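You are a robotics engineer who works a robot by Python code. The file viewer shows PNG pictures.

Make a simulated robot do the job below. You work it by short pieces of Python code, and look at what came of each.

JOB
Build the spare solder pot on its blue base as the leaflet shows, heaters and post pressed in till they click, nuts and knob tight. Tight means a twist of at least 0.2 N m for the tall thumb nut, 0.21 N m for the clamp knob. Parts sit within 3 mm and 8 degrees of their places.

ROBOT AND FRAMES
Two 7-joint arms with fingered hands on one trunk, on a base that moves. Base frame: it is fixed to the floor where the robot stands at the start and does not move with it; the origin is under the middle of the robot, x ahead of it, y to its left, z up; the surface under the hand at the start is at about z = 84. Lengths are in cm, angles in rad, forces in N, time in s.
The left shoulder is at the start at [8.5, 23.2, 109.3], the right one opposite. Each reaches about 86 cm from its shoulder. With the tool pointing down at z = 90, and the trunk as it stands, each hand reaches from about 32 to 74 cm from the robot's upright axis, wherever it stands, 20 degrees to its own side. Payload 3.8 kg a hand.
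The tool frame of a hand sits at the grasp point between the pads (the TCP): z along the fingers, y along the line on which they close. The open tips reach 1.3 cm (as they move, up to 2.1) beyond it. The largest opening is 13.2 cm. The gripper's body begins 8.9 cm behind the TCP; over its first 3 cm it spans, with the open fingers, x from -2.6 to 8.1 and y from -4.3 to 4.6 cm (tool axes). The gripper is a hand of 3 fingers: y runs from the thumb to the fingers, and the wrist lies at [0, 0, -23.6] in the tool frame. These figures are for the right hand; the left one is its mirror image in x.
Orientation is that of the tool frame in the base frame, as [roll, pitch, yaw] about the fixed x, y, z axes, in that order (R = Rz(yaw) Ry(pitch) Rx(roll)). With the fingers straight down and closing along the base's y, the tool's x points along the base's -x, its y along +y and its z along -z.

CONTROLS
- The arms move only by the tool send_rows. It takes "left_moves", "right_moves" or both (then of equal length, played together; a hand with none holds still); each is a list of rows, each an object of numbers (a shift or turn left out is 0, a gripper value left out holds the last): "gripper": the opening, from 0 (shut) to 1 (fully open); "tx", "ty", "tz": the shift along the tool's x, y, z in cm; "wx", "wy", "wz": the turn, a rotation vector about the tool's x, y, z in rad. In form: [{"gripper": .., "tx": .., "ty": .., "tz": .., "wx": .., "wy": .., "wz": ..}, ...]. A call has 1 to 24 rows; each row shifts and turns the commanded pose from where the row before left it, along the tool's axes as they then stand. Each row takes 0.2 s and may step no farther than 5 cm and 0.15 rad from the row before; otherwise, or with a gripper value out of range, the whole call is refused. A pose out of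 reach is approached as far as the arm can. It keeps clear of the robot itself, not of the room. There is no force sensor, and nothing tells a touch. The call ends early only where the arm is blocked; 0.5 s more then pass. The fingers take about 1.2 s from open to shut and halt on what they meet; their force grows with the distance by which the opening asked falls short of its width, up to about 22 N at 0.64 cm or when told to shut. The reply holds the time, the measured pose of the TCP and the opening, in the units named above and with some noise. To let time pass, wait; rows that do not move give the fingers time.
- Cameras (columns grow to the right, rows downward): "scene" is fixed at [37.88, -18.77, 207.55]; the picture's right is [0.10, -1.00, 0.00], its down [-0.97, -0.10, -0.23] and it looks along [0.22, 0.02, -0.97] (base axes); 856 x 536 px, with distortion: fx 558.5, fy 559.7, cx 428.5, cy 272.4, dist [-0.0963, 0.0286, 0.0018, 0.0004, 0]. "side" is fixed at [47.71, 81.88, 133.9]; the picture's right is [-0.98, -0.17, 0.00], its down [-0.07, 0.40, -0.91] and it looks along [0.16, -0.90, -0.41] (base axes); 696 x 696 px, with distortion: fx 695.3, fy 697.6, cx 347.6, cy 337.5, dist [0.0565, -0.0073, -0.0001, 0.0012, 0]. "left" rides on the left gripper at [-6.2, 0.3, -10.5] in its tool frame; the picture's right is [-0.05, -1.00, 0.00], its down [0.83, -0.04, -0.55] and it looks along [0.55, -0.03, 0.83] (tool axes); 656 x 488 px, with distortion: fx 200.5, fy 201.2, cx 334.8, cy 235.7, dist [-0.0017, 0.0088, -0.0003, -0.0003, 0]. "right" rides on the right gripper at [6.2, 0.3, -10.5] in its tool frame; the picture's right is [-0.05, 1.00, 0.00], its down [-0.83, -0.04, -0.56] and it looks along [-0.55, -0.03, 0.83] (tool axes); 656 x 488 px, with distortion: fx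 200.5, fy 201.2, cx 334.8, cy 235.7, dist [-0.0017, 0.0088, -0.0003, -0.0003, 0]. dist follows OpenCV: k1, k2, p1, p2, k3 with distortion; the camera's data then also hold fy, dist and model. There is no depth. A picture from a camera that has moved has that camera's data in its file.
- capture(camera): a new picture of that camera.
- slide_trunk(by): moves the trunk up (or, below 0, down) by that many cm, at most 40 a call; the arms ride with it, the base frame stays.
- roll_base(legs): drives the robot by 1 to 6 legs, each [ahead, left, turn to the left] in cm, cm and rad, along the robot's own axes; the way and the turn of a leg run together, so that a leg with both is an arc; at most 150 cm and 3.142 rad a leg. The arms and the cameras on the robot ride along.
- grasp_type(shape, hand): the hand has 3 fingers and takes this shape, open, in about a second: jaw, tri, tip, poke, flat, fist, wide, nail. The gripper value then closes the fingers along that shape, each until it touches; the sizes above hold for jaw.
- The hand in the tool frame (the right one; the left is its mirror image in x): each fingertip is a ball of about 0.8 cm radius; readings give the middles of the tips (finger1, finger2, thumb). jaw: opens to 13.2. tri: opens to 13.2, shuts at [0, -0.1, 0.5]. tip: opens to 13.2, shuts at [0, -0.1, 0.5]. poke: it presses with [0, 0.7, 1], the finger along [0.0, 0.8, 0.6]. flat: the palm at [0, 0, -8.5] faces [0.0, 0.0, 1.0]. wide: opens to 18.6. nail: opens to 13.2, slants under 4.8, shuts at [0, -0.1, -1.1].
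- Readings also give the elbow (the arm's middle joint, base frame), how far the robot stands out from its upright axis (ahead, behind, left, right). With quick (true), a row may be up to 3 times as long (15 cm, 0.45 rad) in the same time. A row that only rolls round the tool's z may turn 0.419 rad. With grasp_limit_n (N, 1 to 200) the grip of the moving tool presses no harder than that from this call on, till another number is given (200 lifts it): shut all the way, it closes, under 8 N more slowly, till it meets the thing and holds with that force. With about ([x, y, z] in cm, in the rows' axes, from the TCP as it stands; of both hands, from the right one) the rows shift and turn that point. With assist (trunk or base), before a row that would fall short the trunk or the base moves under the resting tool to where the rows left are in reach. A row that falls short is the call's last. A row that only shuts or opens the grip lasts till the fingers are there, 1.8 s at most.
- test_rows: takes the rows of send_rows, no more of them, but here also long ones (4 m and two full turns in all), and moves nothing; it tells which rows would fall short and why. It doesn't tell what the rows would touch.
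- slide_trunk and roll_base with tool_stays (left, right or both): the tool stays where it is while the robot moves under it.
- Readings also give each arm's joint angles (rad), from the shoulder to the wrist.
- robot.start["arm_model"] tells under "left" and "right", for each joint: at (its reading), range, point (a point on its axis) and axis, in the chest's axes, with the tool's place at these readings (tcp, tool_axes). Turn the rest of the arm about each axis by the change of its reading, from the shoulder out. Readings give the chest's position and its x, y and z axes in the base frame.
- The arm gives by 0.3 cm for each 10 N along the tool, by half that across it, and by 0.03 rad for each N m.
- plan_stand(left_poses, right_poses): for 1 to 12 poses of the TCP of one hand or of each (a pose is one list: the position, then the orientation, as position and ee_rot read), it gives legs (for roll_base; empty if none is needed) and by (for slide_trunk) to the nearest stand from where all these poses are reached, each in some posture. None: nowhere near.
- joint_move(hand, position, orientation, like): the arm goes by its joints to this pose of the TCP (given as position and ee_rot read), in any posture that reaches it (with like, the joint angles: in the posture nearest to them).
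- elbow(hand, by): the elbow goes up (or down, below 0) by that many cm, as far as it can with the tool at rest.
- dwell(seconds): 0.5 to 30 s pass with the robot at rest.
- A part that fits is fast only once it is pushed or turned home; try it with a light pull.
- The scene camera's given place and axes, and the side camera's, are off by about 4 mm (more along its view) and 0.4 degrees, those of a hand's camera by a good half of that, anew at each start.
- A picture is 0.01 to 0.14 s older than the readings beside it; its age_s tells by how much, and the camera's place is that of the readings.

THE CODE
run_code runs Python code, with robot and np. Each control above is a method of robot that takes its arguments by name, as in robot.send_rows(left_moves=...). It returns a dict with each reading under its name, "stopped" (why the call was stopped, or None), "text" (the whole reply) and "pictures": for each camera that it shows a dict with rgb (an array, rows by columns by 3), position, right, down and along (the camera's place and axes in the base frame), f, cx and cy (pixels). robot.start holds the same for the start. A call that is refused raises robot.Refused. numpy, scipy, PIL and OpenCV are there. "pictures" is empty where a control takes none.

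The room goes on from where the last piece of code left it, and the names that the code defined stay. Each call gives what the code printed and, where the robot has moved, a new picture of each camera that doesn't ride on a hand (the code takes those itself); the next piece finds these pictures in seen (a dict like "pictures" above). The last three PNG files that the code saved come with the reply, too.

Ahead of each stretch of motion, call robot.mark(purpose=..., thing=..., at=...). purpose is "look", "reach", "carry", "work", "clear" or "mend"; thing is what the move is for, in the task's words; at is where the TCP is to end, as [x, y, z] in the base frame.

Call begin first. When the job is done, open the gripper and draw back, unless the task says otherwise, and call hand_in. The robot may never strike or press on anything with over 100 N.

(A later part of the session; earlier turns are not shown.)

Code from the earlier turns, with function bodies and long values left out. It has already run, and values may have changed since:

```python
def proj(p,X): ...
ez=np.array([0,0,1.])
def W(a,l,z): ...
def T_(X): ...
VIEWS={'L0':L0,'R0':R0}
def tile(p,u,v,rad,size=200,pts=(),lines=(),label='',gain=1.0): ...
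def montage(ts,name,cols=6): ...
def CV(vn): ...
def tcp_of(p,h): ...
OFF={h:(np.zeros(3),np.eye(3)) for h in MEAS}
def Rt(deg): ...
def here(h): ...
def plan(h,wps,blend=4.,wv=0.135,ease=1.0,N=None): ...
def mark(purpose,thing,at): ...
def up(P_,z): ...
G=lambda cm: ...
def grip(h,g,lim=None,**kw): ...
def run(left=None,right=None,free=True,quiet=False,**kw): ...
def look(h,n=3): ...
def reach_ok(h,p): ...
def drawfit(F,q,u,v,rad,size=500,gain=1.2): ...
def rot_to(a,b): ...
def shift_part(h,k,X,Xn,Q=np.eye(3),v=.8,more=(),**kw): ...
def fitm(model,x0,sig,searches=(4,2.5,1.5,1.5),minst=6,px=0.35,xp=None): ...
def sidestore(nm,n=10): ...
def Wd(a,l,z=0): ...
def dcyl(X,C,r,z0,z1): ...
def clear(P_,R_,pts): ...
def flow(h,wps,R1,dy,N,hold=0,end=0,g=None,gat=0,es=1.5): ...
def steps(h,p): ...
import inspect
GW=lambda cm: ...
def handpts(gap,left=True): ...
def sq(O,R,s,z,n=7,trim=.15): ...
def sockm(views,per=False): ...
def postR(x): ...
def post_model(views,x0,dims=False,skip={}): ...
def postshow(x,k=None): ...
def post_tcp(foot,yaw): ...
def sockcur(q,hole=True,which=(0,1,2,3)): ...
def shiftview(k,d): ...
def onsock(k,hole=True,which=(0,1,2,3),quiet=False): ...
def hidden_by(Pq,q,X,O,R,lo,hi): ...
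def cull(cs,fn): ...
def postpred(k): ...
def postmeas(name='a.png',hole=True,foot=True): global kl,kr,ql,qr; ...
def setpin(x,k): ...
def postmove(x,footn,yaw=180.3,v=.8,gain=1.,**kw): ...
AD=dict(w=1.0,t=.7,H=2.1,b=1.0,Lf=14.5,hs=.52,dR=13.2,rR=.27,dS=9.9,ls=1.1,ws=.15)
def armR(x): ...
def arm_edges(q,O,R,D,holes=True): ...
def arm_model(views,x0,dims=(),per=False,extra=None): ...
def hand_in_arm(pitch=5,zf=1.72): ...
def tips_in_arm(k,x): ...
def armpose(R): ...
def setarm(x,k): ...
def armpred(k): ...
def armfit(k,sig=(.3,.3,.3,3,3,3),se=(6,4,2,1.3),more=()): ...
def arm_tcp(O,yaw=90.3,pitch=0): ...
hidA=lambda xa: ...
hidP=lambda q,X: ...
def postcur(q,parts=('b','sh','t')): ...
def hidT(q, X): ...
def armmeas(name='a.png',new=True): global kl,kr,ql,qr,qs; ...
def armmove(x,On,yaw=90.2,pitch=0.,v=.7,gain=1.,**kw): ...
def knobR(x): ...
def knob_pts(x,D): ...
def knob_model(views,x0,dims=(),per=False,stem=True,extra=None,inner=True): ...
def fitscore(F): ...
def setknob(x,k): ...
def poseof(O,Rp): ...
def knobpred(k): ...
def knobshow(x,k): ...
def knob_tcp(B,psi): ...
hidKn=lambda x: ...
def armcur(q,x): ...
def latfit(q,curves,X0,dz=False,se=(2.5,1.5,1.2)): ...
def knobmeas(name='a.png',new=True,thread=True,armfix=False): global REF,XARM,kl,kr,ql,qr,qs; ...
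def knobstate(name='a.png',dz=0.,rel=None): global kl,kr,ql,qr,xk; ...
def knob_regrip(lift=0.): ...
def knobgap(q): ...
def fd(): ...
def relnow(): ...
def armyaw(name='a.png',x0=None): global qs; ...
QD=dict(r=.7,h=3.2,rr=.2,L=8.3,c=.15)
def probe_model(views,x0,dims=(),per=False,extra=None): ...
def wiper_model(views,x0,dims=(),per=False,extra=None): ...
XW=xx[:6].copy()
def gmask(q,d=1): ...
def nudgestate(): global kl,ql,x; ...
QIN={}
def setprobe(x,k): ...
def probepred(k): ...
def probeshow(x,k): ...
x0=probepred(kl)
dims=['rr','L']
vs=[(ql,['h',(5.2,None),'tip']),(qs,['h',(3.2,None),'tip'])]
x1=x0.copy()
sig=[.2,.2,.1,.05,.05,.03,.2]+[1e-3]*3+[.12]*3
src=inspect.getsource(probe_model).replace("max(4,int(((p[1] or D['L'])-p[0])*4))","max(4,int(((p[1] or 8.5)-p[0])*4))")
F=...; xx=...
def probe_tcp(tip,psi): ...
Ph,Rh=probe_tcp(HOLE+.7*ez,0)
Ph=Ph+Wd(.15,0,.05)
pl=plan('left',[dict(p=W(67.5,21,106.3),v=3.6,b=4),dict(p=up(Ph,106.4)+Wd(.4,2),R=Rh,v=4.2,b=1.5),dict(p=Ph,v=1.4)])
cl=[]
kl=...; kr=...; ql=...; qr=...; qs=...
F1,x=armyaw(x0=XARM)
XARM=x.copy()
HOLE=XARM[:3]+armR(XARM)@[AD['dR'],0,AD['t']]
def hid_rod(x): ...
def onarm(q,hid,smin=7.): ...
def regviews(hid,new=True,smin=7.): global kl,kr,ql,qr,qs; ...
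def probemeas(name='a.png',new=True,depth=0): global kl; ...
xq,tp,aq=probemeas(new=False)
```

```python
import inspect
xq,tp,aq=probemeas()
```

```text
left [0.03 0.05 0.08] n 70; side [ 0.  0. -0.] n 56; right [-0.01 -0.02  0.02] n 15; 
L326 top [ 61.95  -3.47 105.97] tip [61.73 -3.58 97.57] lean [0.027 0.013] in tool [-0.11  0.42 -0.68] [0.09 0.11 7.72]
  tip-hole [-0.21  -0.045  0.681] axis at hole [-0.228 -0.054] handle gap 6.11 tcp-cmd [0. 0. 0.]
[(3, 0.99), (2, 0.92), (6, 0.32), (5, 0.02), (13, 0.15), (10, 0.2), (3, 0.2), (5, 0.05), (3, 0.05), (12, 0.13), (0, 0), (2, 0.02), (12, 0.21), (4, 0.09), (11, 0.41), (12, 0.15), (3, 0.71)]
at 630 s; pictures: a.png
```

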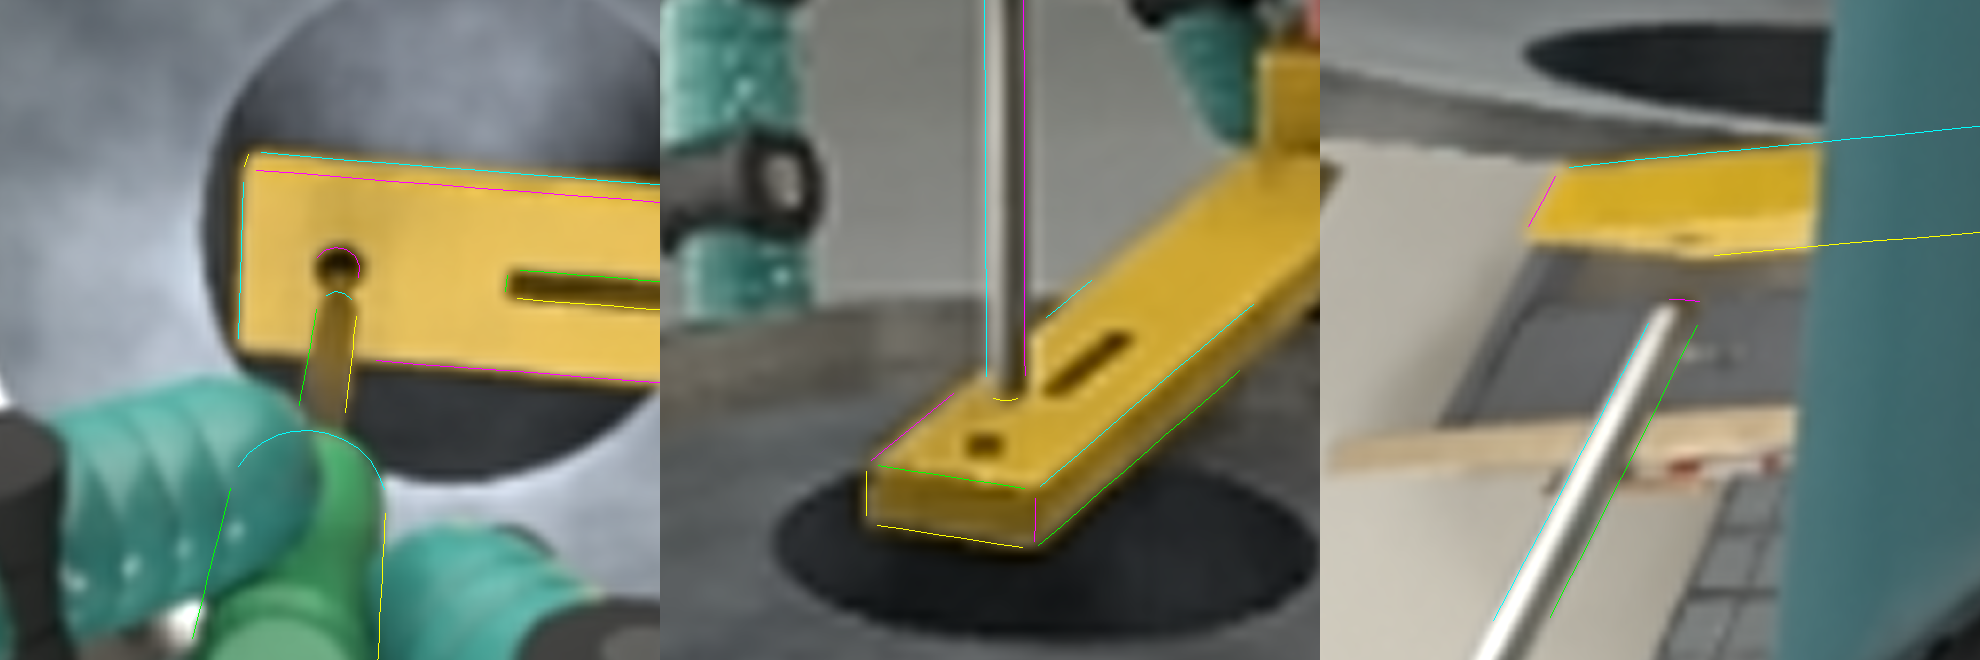

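```python
setprobe(xq,kl)
mark('carry','probe',here('left')[0]-0.5*ez)
r=run(left=shift_part('left',kl,tp,HOLE+0.2*ez,Q=rot_to(aq,ez),v=.3))
xq,tp,aq=probemeas()
```

```text
left T [ 61.8   -3.87 104.73] yaw 0.2 lean [0.025  0.0344] meas-cmd [ 0.14  0.   -0.16] gap 0.33 q [2.49, 0.6, -1.28, 1.63, -1.11, 1.7, -0.2]
left [-0.    0.07  0.07] n 53; side [ 0. -0. -0.] n 57; right [-0.02 -0.02  0.02] n 14; 
L329 top [ 61.84  -3.53 105.32] tip [62.01 -3.55 96.92] lean [-0.02   0.002] in tool [-0.07  0.43 -0.64] [-0.02  0.12  7.76]
  tip-hole [ 0.077 -0.023  0.033] axis at hole [ 0.077 -0.023] handle gap 5.47 tcp-cmd [0. 0. 0.]
[(3, 0.82), (2, 0.89), (6, 0.19), (6, 0.18), (13, 0.06), (13, 0.13), (4, 0.72), (5, 0.15), (3, 0.12), (12, 1.06), (0, 0), (21, 0.94), (14, 0.08), (4, 0.76), (13, 0.48), (14, 0.22), (4, 0.32)]
at 631 s; pictures: scene, side, a.png
```

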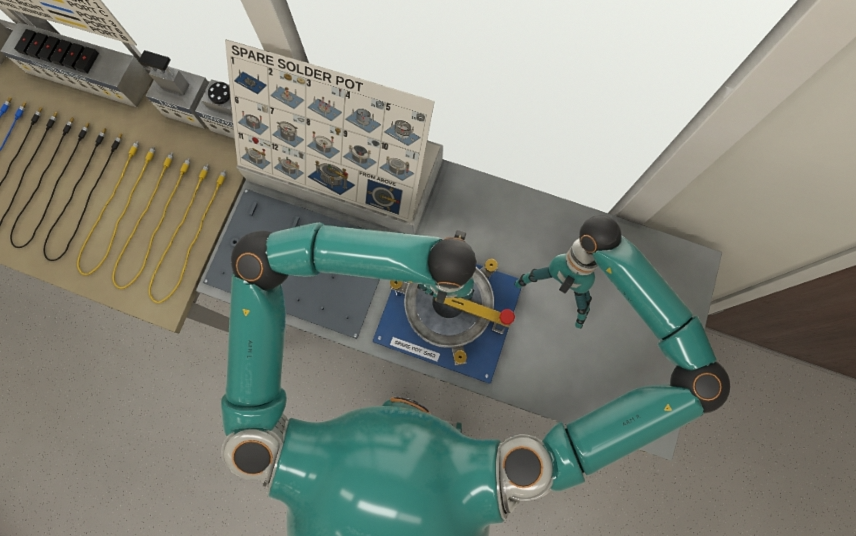

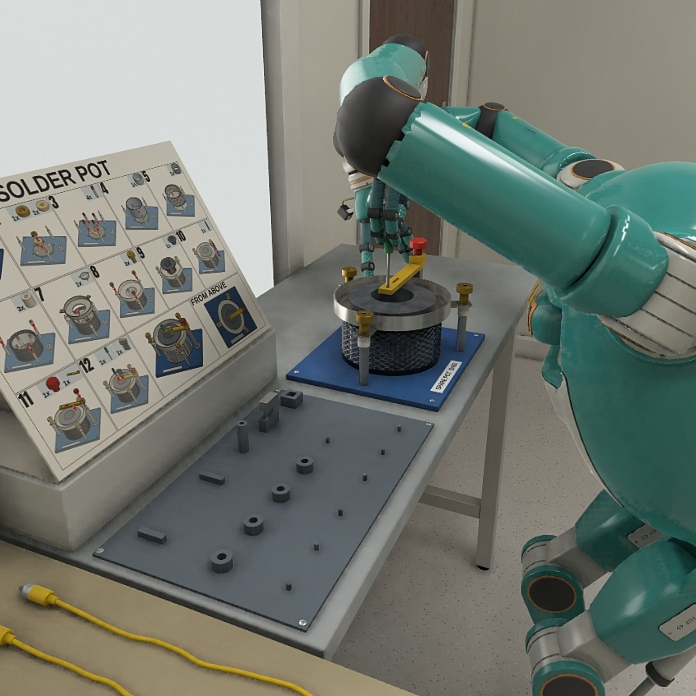

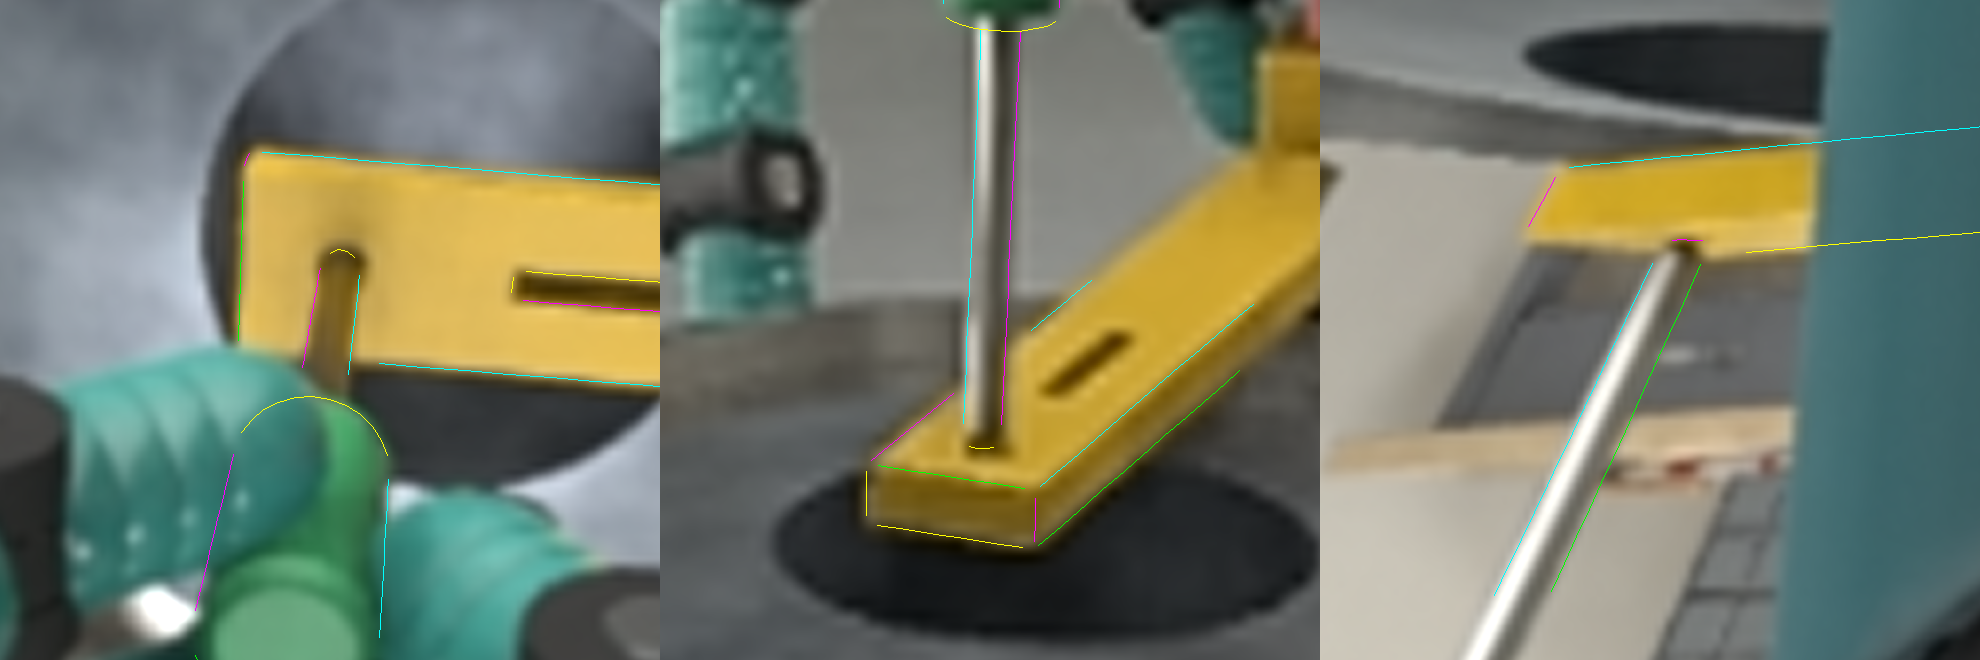

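```python
setprobe(xq,kl)
mark('carry','probe',here('left')[0]-1.0*ez)
a_=aq*0.5+ez*0.5; a_/=np.linalg.norm(a_)
r=run(left=shift_part('left',kl,tp,HOLE+Wd(0.02,0,-0.05),Q=rot_to(a_,ez),v=.15,more=[dict(d=-0.8*ez,v=.3)]))
xq,tp,aq=probemeas(depth=1.0)
```

```text
left T [ 61.92  -3.94 104.15] yaw 0.2 lean [0.0144 0.0391] meas-cmd [ 0.24 -0.08  0.14] gap 0.33 q [2.48, 0.6, -1.29, 1.63, -1.11, 1.7, -0.2]
left [ 0.01 -0.01  0.15] n 65; side [-0.02 -0.01 -0.  ] n 58; right [-0.02 -0.02  0.02] n 13; 
L332 top [ 61.95  -3.51 104.66] tip [62.04 -3.54 96.26] lean [-0.01   0.003] in tool [-0.06  0.45 -0.65] [-0.02  0.09  7.75]
  tip-hole [ 0.103 -0.005 -0.629] axis at hole [ 0.096 -0.003] handle gap 4.81 tcp-cmd [0. 0. 0.]
[(3, 0.34), (2, 1.03), (6, 0.18), (5, 0.12), (7, 0.18), (7, 0.11), (5, 0.07), (3, 0.14), (12, 0.13), (0, 0), (15, 1.0), (11, 0.05), (10, 0.47), (11, 0.2)]
at 632 s; pictures: scene, side, a.png
```

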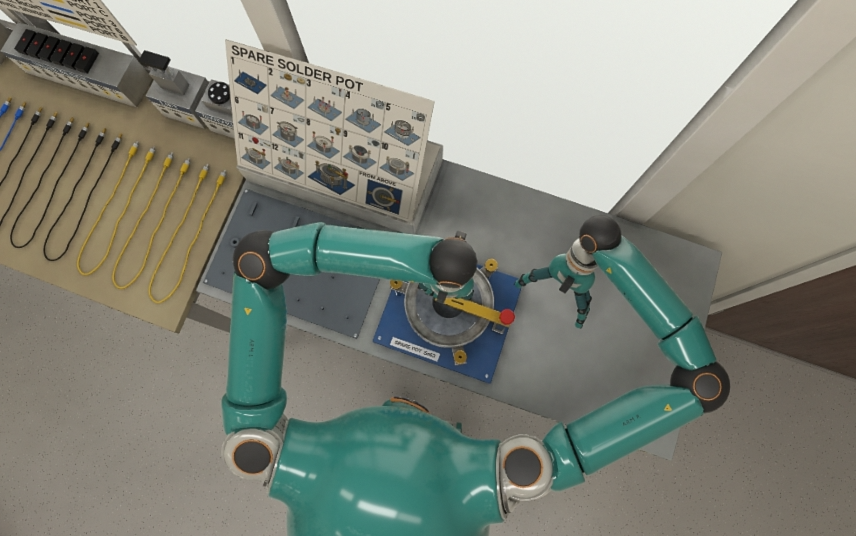

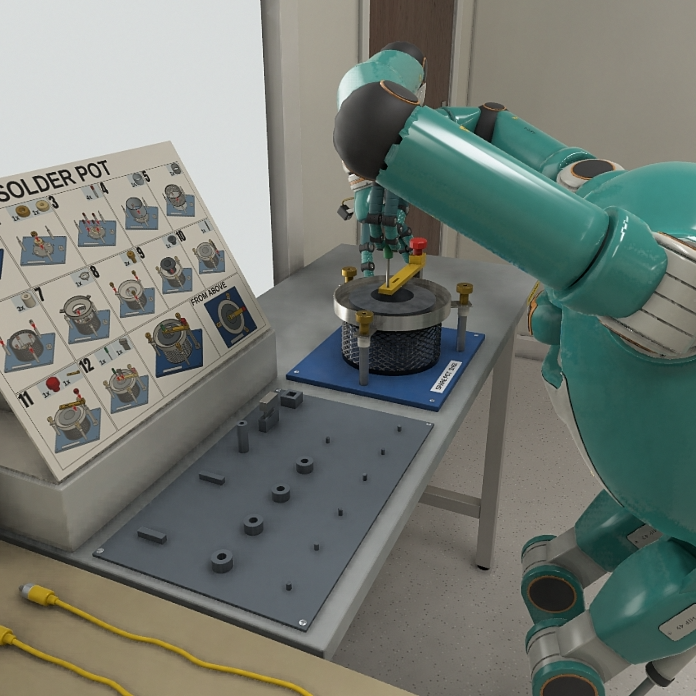

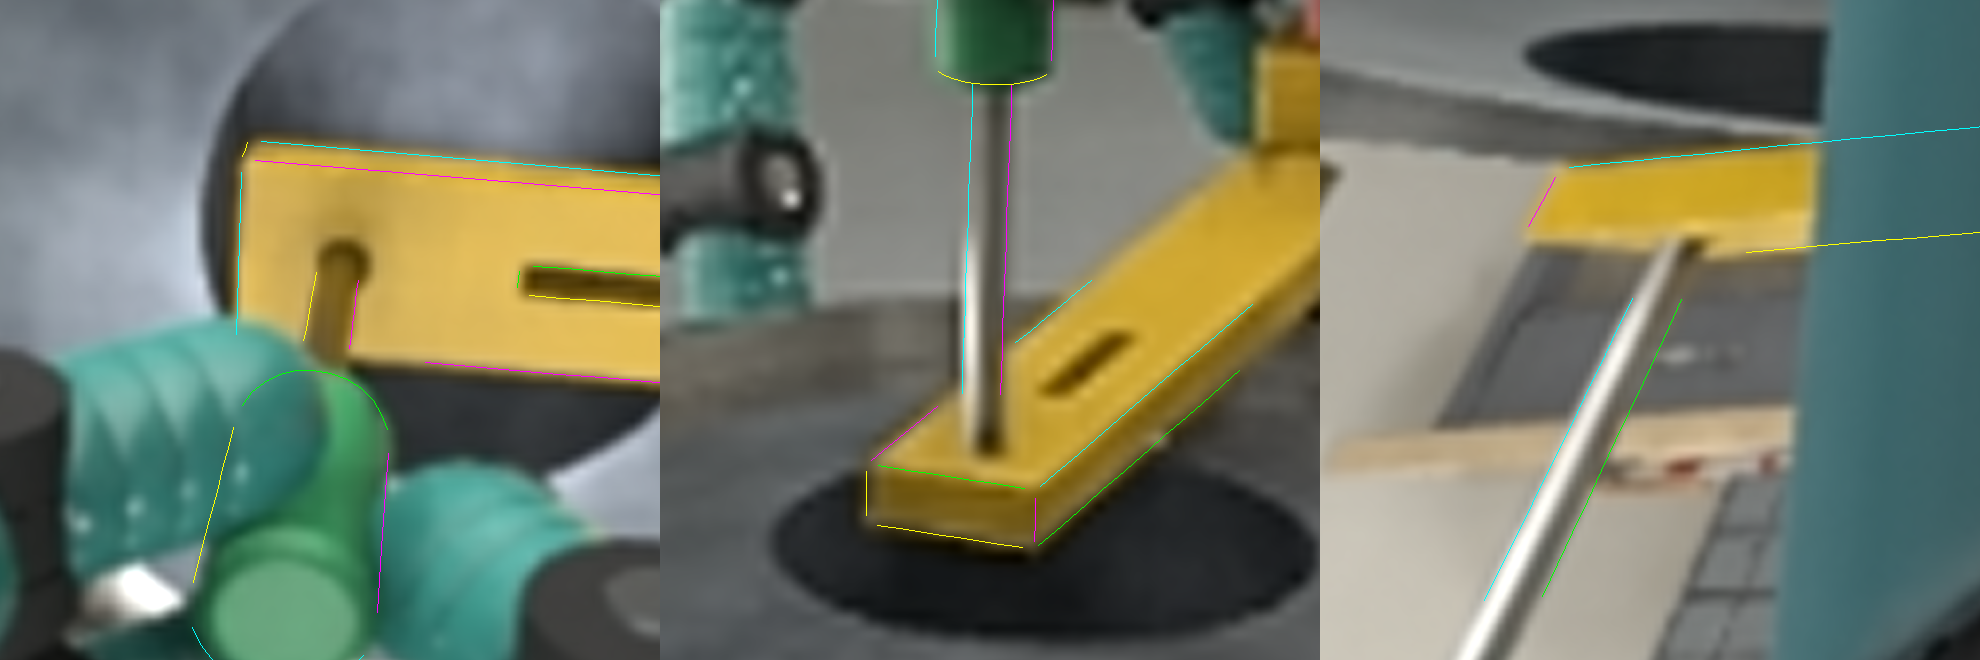

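```python
setprobe(xq,kl)
d_=Wd(-0.12,0.0,-2.2)
mark('carry','probe',here('left')[0]+d_)
r=run(left=plan('left',[dict(d=Wd(-0.1,0,-0.5),v=.3,b=.1),dict(d=Wd(-0.02,0,-1.7),v=.5)],ease=.5))
xq,tp,aq=probemeas(depth=2.9)
```

```text
left T [ 61.93  -3.99 101.78] yaw 0.1 lean [0.0134 0.0392] meas-cmd [ 0.37 -0.14 -0.03] gap 0.37 q [2.45, 0.6, -1.31, 1.67, -1.14, 1.66, -0.18]
left [ 0.09 -0.06  0.1 ] n 64; side [-0.    0.   -0.01] n 56; right [-0.02 -0.02  0.01] n 13; 
L335 top [ 61.93  -3.54 102.46] tip [62.05 -3.44 94.05] lean [-0.015 -0.012] in tool [-0.1   0.42 -0.76] [-0.11  0.2   7.64]
  tip-hole [ 0.116  0.095 -2.832] axis at hole [0.073 0.06 ] handle gap 2.60 tcp-cmd [0. 0. 0.]
[(2, 0.06), (2, 0.99), (6, 0.43), (4, 0.1), (5, 0.39), (2, 0.09), (12, 0.19), (0, 0), (8, 0.24), (3, 0.18), (6, 0.84), (8, 0.1)]
at 634 s; pictures: scene, side, a.png
```

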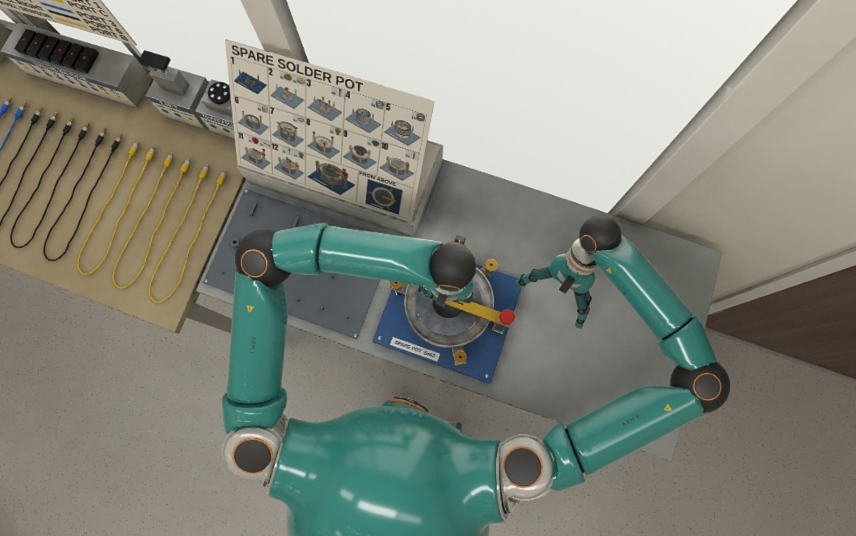

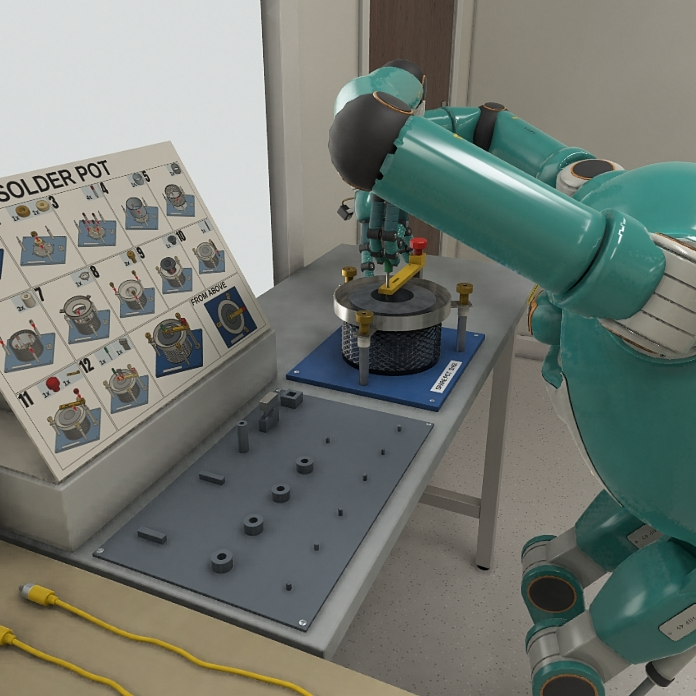

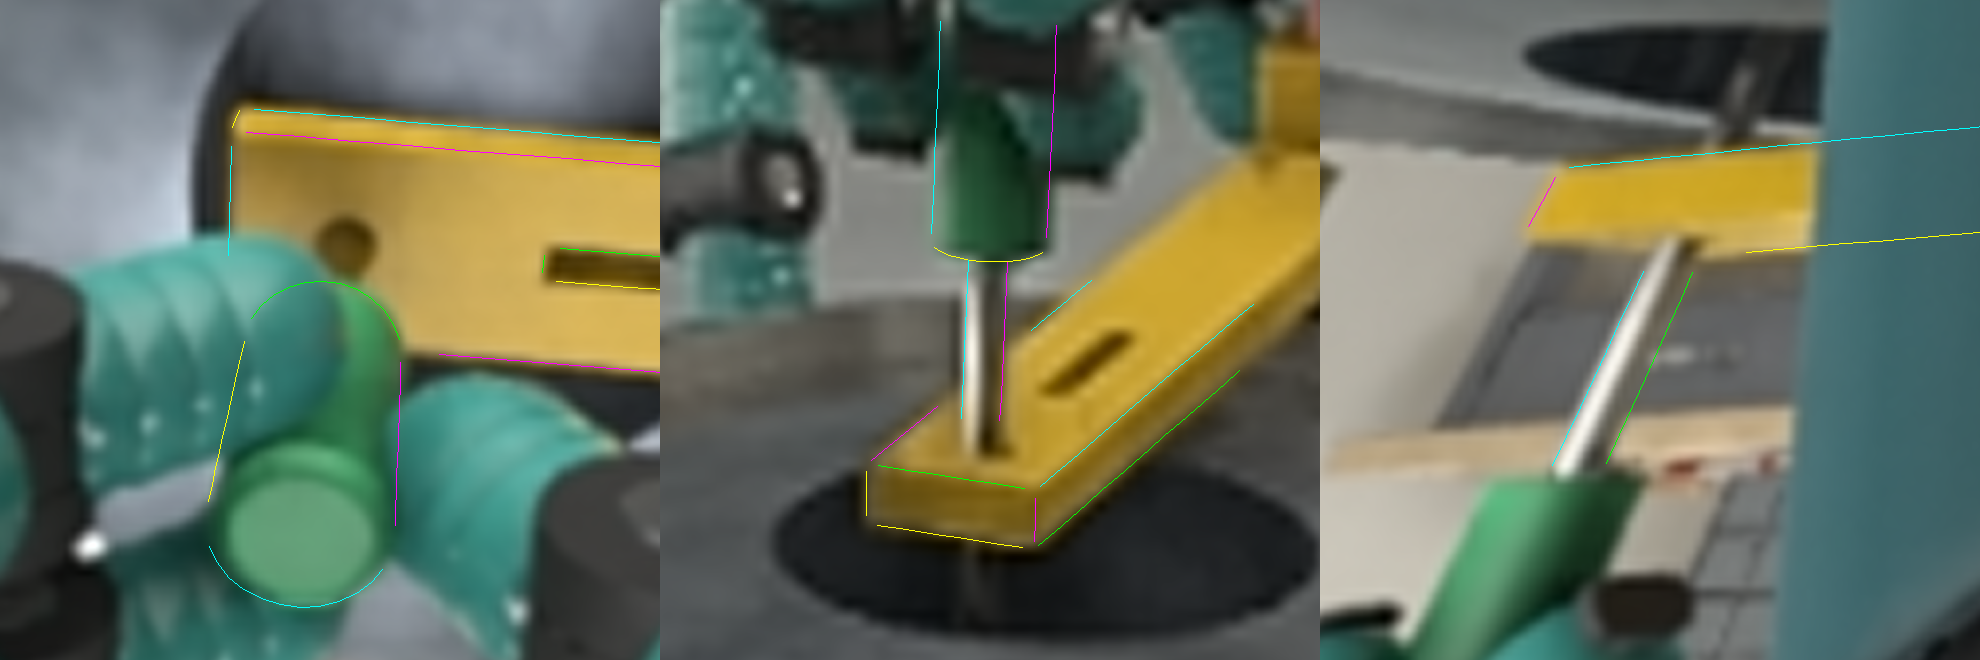

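```python
setprobe(xq,kl)
d_=Wd(-0.06,0.0,-2.55)
mark('carry','probe',here('left')[0]+d_)
r=run(left=plan('left',[dict(d=Wd(-0.06,0,-2.1),v=.6,b=.1),dict(d=Wd(0,0,-.45),v=.25)],ease=.5))
kl,_=look('left',1)
cs=regviews(hid_rod(probepred(kl)),True); x0=probepred(kl)
vs=[(ql,['h']),(qs,['h']),(qr,['h'])]
F=fitm(probe_model(vs,x0),x0,[.2,.2,.1,.02,.02],searches=(4,2.5,1.5,1.2)); x=F['x']; probeshow(x0,kl); tp,a=probeshow(x,kl); print('gap',x[2]-QD['h']-HOLE[2],F['rms'])
montage([tile(q,*proj(q,HOLE+dz*ez),rad,660,lines=[proj(q,X) for X in c]+[proj(q,cc[1]) for cc in F['cur'] if cc[0] is q],gain=1.2) for q,c,rad,dz in zip((ql,qs,qr),cs,(48,26,42),(2.,1.,1.))],'a.png')
```

```text
left T [61.81 -3.95 99.19] yaw 0.2 lean [0.0136 0.0389] meas-cmd [ 0.31 -0.09 -0.07] gap 0.37 q [2.42, 0.59, -1.34, 1.72, -1.18, 1.61, -0.16]
left [ 0.06 -0.05 -0.01] n 57; side [-0.05 -0.02 -0.01] n 48; right [-0.04 -0.03 -0.  ] n 11; 
L338 top [61.83 -3.5  99.98] tip [61.96 -3.4  91.57] lean [-0.015 -0.012] in tool [-0.1   0.42 -0.76] [-0.11  0.2   7.64]
L338 top [61.81 -3.52 99.93] tip [62.07 -3.3  91.53] lean [-0.03  -0.026] in tool [-0.08  0.41 -0.72] [-0.22  0.3   7.69]
gap 0.0749982554392119 [(3, 0.41), (2, 0.81), (5, 0.12), (4, 0.06), (5, 0.12), (0, 0), (0, 0), (0, 0), (0, 0), (6, 0.12), (3, 0.48), (6, 0.12)]
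at 635 s; pictures: scene, side, a.png
```

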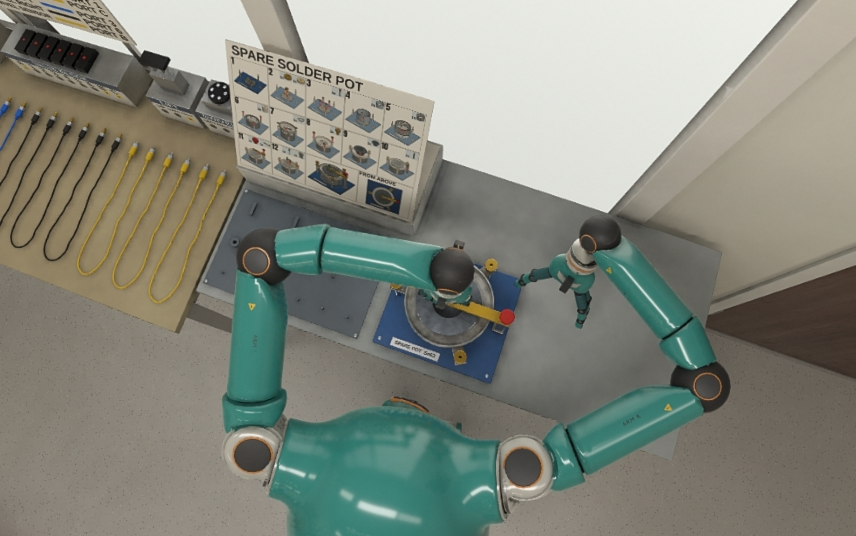

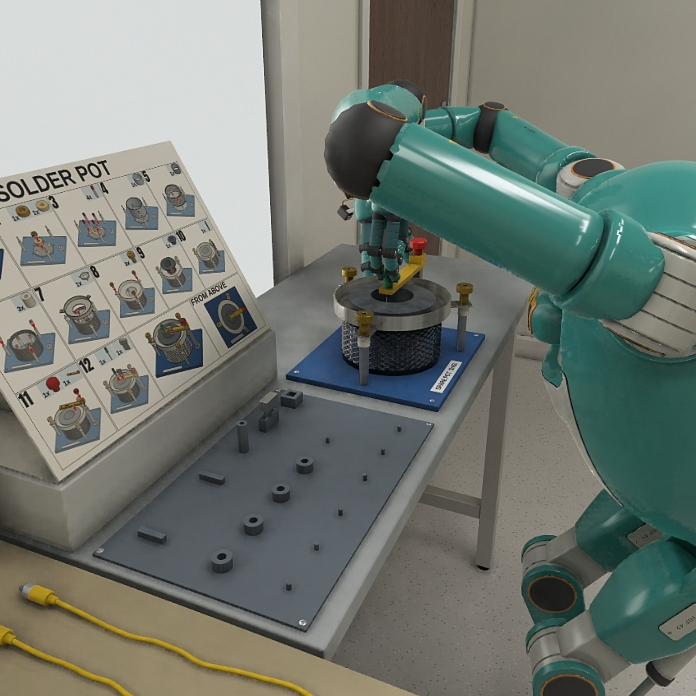

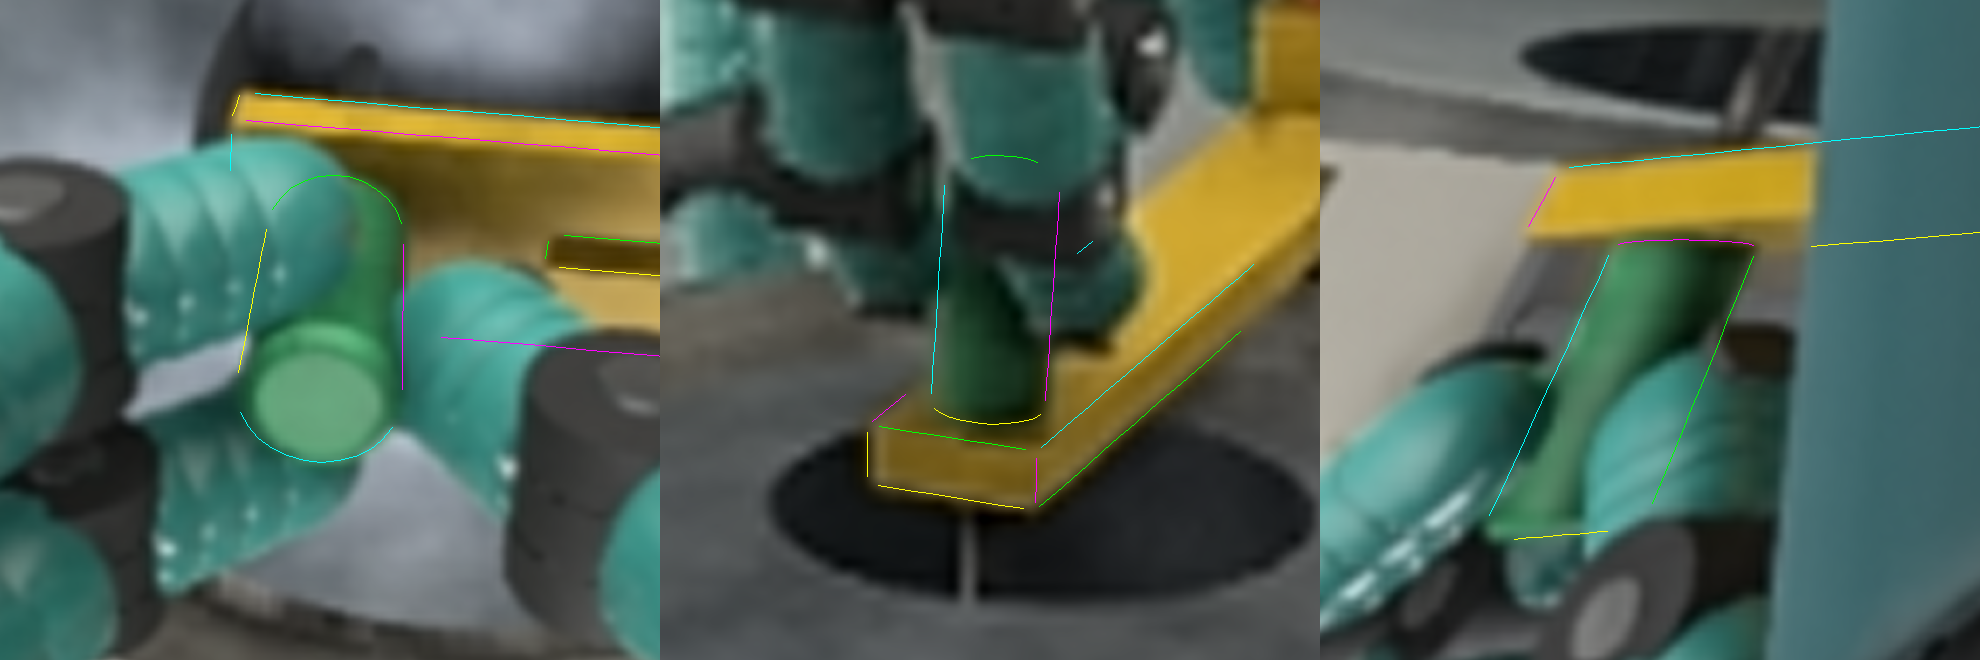

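```python
P0=here('left')[0]
PW=np.array([XW[0],XW[1],XW[2]+4.5])
wps=[dict(d=4.5*ez,v=2.,b=2.),dict(p=W(66,10,103),v=4.,b=5),dict(p=PW+4*ez,v=4.,b=3),dict(p=PW,v=2.)]
pl=flow('left',wps,Rt(-89.6),-89.8,N=17,hold=2,end=1)
print(steps('left',pl),reach_ok('left',pl))
hp=handpts(3.4)
for P_,R_,g in pl: 
    X=P_+OFF['left'][0]+hp[:,:3]@R_.T
    print(np.round(T_(P_+OFF['left'][0]),1),clear(P_+OFF['left'][0],R_,hp),'knob %.1f'%(dcyl(X,W(61.71,-16.97,0),1.6,90,100.8)-hp[:,3]).min(),'probe %.1f'%(dcyl(X,HOLE,.7,90,99.9)-hp[:,3]).min())
```

```text
(np.float64(2.69), np.float64(0.124)) True
[61.8 -3.9 99.9] {'tray': 3.4, 'nuts': 6.5, 'base': 13.5, 'stand': 9.8, 'table': 14.5, 'post': 14.2} knob 5.8 probe 0.9
[ 61.8  -3.9 101.2] {'tray': 4.8, 'nuts': 7.2, 'base': 14.8, 'stand': 9.8, 'table': 15.8, 'post': 14.7} knob 6.5 probe 1.1
[ 61.8  -3.8 102.5] {'tray': 6.1, 'nuts': 7.9, 'base': 16.1, 'stand': 9.9, 'table': 17.1, 'post': 15.1} knob 7.3 probe 2.1
[ 62.3  -2.4 103.6] {'tray': 7.1, 'nuts': 7.7, 'base': 17.2, 'stand': 9.3, 'table': 18.2, 'post': 14.2} knob 9.1 probe 2.4
[ 63.    0.2 103.5] {'tray': 7.0, 'nuts': 6.4, 'base': 17.1, 'stand': 7.5, 'table': 18.1, 'post': 11.9} knob 11.4 probe 2.3
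[ 63.8   2.7 103.4] {'tray': 6.9, 'nuts': 6.0, 'base': 17.0, 'stand': 5.8, 'table': 18.0, 'post': 9.7} knob 13.8 probe 3.6
[ 64.6   5.3 103.2] {'tray': 6.8, 'nuts': 6.0, 'base': 16.8, 'stand': 4.2, 'table': 17.8, 'post': 7.3} knob 16.3 probe 5.8
[ 65.3   7.9 103. ] {'tray': 6.8, 'nuts': 5.4, 'base': 16.6, 'stand': 2.8, 'table': 17.6, 'post': 5.0} knob 18.9 probe 7.9
[ 66.1  10.4 102.4] {'tray': 7.4, 'nuts': 5.2, 'base': 16.0, 'stand': 1.9, 'table': 17.0, 'post': 2.9} knob 21.6 probe 10.3
[ 66.7  12.8 101.5] {'tray': 8.7, 'nuts': 5.8, 'base': 15.4, 'stand': 1.8, 'table': 16.1, 'post': 1.6} knob 24.1 probe 12.6
[ 67.4  15.2 100.4] {'tray': 10.3, 'nuts': 7.1, 'base': 15.1, 'stand': 1.8, 'table': 15.0, 'post': 0.4} knob 25.4 probe 14.9
[68.  17.5 99.2] {'tray': 12.3, 'nuts': 8.8, 'base': 15.2, 'stand': 1.0, 'table': 13.9, 'post': 0.9} knob 26.8 probe 16.4
[68.6 19.9 98. ] {'tray': 14.5, 'nuts': 11.0, 'base': 15.7, 'stand': 0.3, 'table': 12.7, 'post': 2.9} knob 28.5 probe 17.4
[68.9 21.2 96.5] {'tray': 14.4, 'nuts': 12.3, 'base': 15.6, 'stand': -0.1, 'table': 11.2, 'post': 4.0} knob 29.4 probe 17.9
[69.  21.5 95.2] {'tray': 13.6, 'nuts': 11.2, 'base': 14.8, 'stand': -0.1, 'table': 9.9, 'post': 3.9} knob 29.5 probe 17.6
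[69.  21.5 93.9] {'tray': 12.7, 'nuts': 10.1, 'base': 13.9, 'stand': -0.0, 'table': 8.6, 'post': 3.8} knob 29.4 probe 17.3
[69.  21.5 93.2] {'tray': 12.3, 'nuts': 9.7, 'base': 13.5, 'stand': -0.0, 'table': 7.9, 'post': 3.4} knob 29.3 probe 17.2
at 635 s; pictures: scene, side
```

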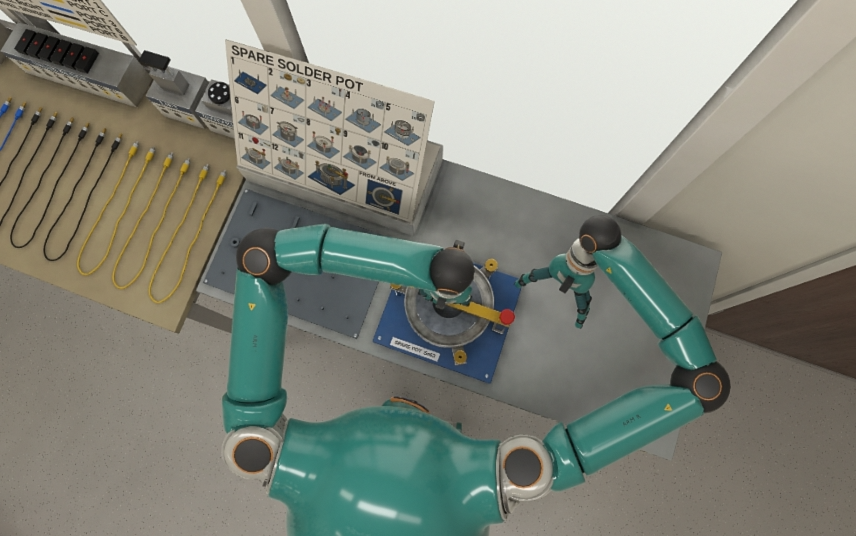

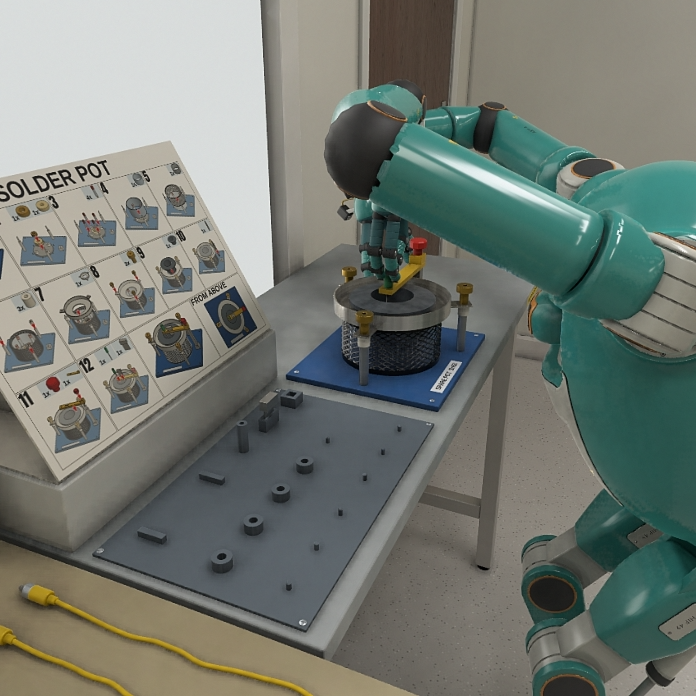

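```python
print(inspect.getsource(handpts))
hp=handpts(3.0); print(np.round(hp[np.argsort(-abs(hp[:,1])-hp[:,3])[:14]],1))
q=qs
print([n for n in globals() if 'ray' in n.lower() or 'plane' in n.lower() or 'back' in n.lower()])
ls=[np.array([W(75.6,l,z) for l in np.linspace(7,52,10)]) for z in (84,88,90,92)]
im=tile(q,200,400,170,1000,lines=[proj(q,X) for X in ls],gain=1.2); montage([im],'a.png')
```

```text
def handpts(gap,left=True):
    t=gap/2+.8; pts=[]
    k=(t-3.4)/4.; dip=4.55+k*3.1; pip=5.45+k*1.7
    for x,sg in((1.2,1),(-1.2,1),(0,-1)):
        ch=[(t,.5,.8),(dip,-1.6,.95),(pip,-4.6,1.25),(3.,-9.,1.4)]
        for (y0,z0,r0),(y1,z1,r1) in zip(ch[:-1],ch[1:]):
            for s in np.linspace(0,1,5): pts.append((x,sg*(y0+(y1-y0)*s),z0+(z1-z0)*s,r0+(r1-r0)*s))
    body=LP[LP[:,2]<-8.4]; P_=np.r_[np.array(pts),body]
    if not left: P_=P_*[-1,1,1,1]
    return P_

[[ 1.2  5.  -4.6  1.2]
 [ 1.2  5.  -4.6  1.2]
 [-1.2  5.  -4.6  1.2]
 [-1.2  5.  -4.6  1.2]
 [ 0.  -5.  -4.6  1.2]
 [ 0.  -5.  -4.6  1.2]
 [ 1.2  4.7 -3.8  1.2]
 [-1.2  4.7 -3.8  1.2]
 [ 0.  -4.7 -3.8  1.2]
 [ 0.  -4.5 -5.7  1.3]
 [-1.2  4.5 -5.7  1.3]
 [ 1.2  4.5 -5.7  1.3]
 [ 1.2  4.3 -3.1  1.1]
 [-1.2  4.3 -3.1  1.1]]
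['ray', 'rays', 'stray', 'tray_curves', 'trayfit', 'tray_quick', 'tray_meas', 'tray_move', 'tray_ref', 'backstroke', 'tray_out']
at 635 s; pictures: a.png
```

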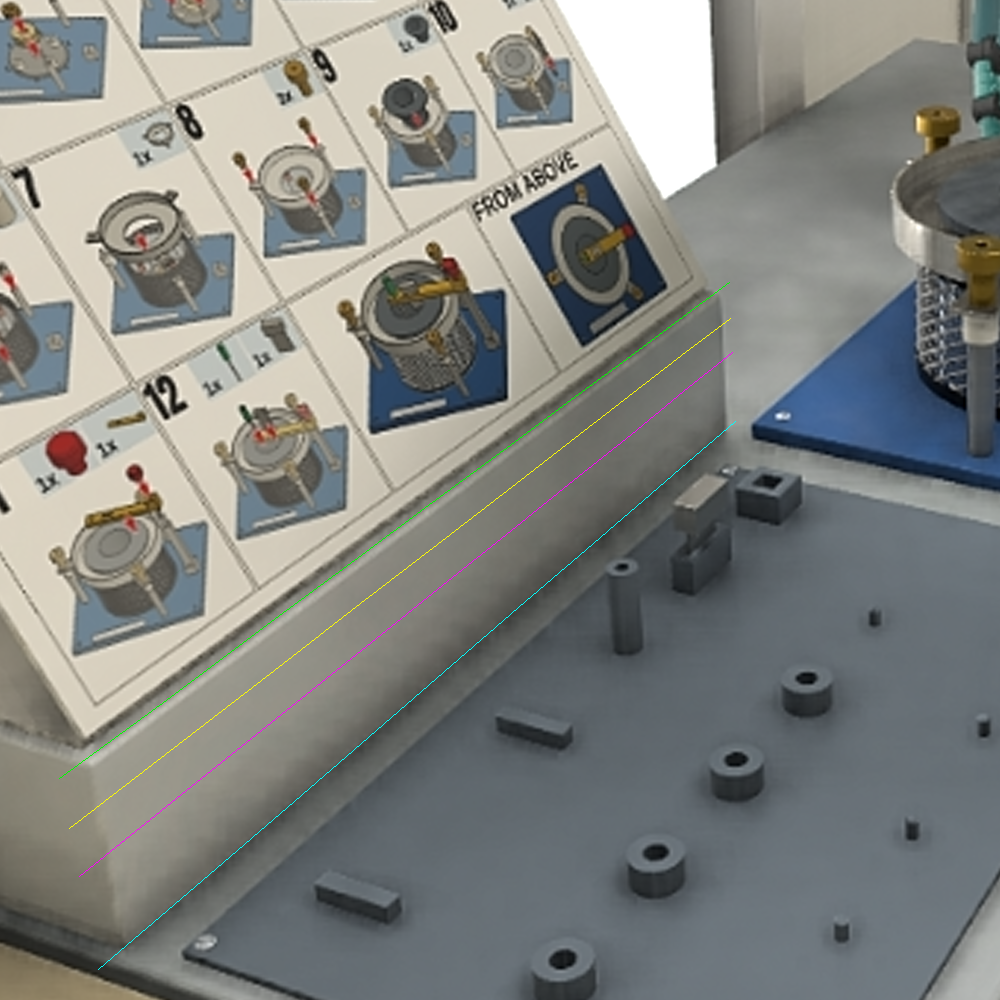

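```python
mark('clear','probe',P0+4.5*ez)
grip('left',G(2.9),lim=10)
qs0=sidestore('x',4)
mark('reach','wiper',PW)
wps=[dict(d=4.5*ez,v=2.,b=2.),dict(p=W(65.5,10,103),v=4.,b=5),dict(p=PW+4*ez,v=4.,b=3),dict(p=PW,v=2.)]
pl=flow('left',wps,Rt(-89.6),-89.8,N=16,hold=2,end=0)
print(steps('left',pl))
run(left=pl)
kl,ql=look('left',8); qs=sidestore('x',10)
cur=wiper_model([(ql,'h'),(qs,'hb')],XW)(XW)
montage([tile(q,*proj(q,XW[:3]-1*ez),rad,660,lines=[proj(q,c[1]) for c in cur if c[0] is q],gain=1.2) for q,rad in((ql,60),(qs,30))]+[tile(qs,*proj(qs,HOLE+1*ez),30,660,lines=[proj(qs,c[1]) for c in armcur(qs,XARM)],gain=1.2)],'a.png')
```

```text
left gap 2.96 tips [[-1.22, 2.29, 0.52], [1.18, 2.15, 0.48], [0.0, -2.31, 0.45]]
(np.float64(2.87), np.float64(0.124))
left T [69.12 21.58 93.48] yaw -89.8 lean [0.0008 0.0039] meas-cmd [ 0.41 -0.06  0.2 ] gap 2.96 q [1.98, 1.11, -1.19, 1.72, -1.41, 1.69, -2.31]
at 640 s; pictures: scene, side, a.png
```

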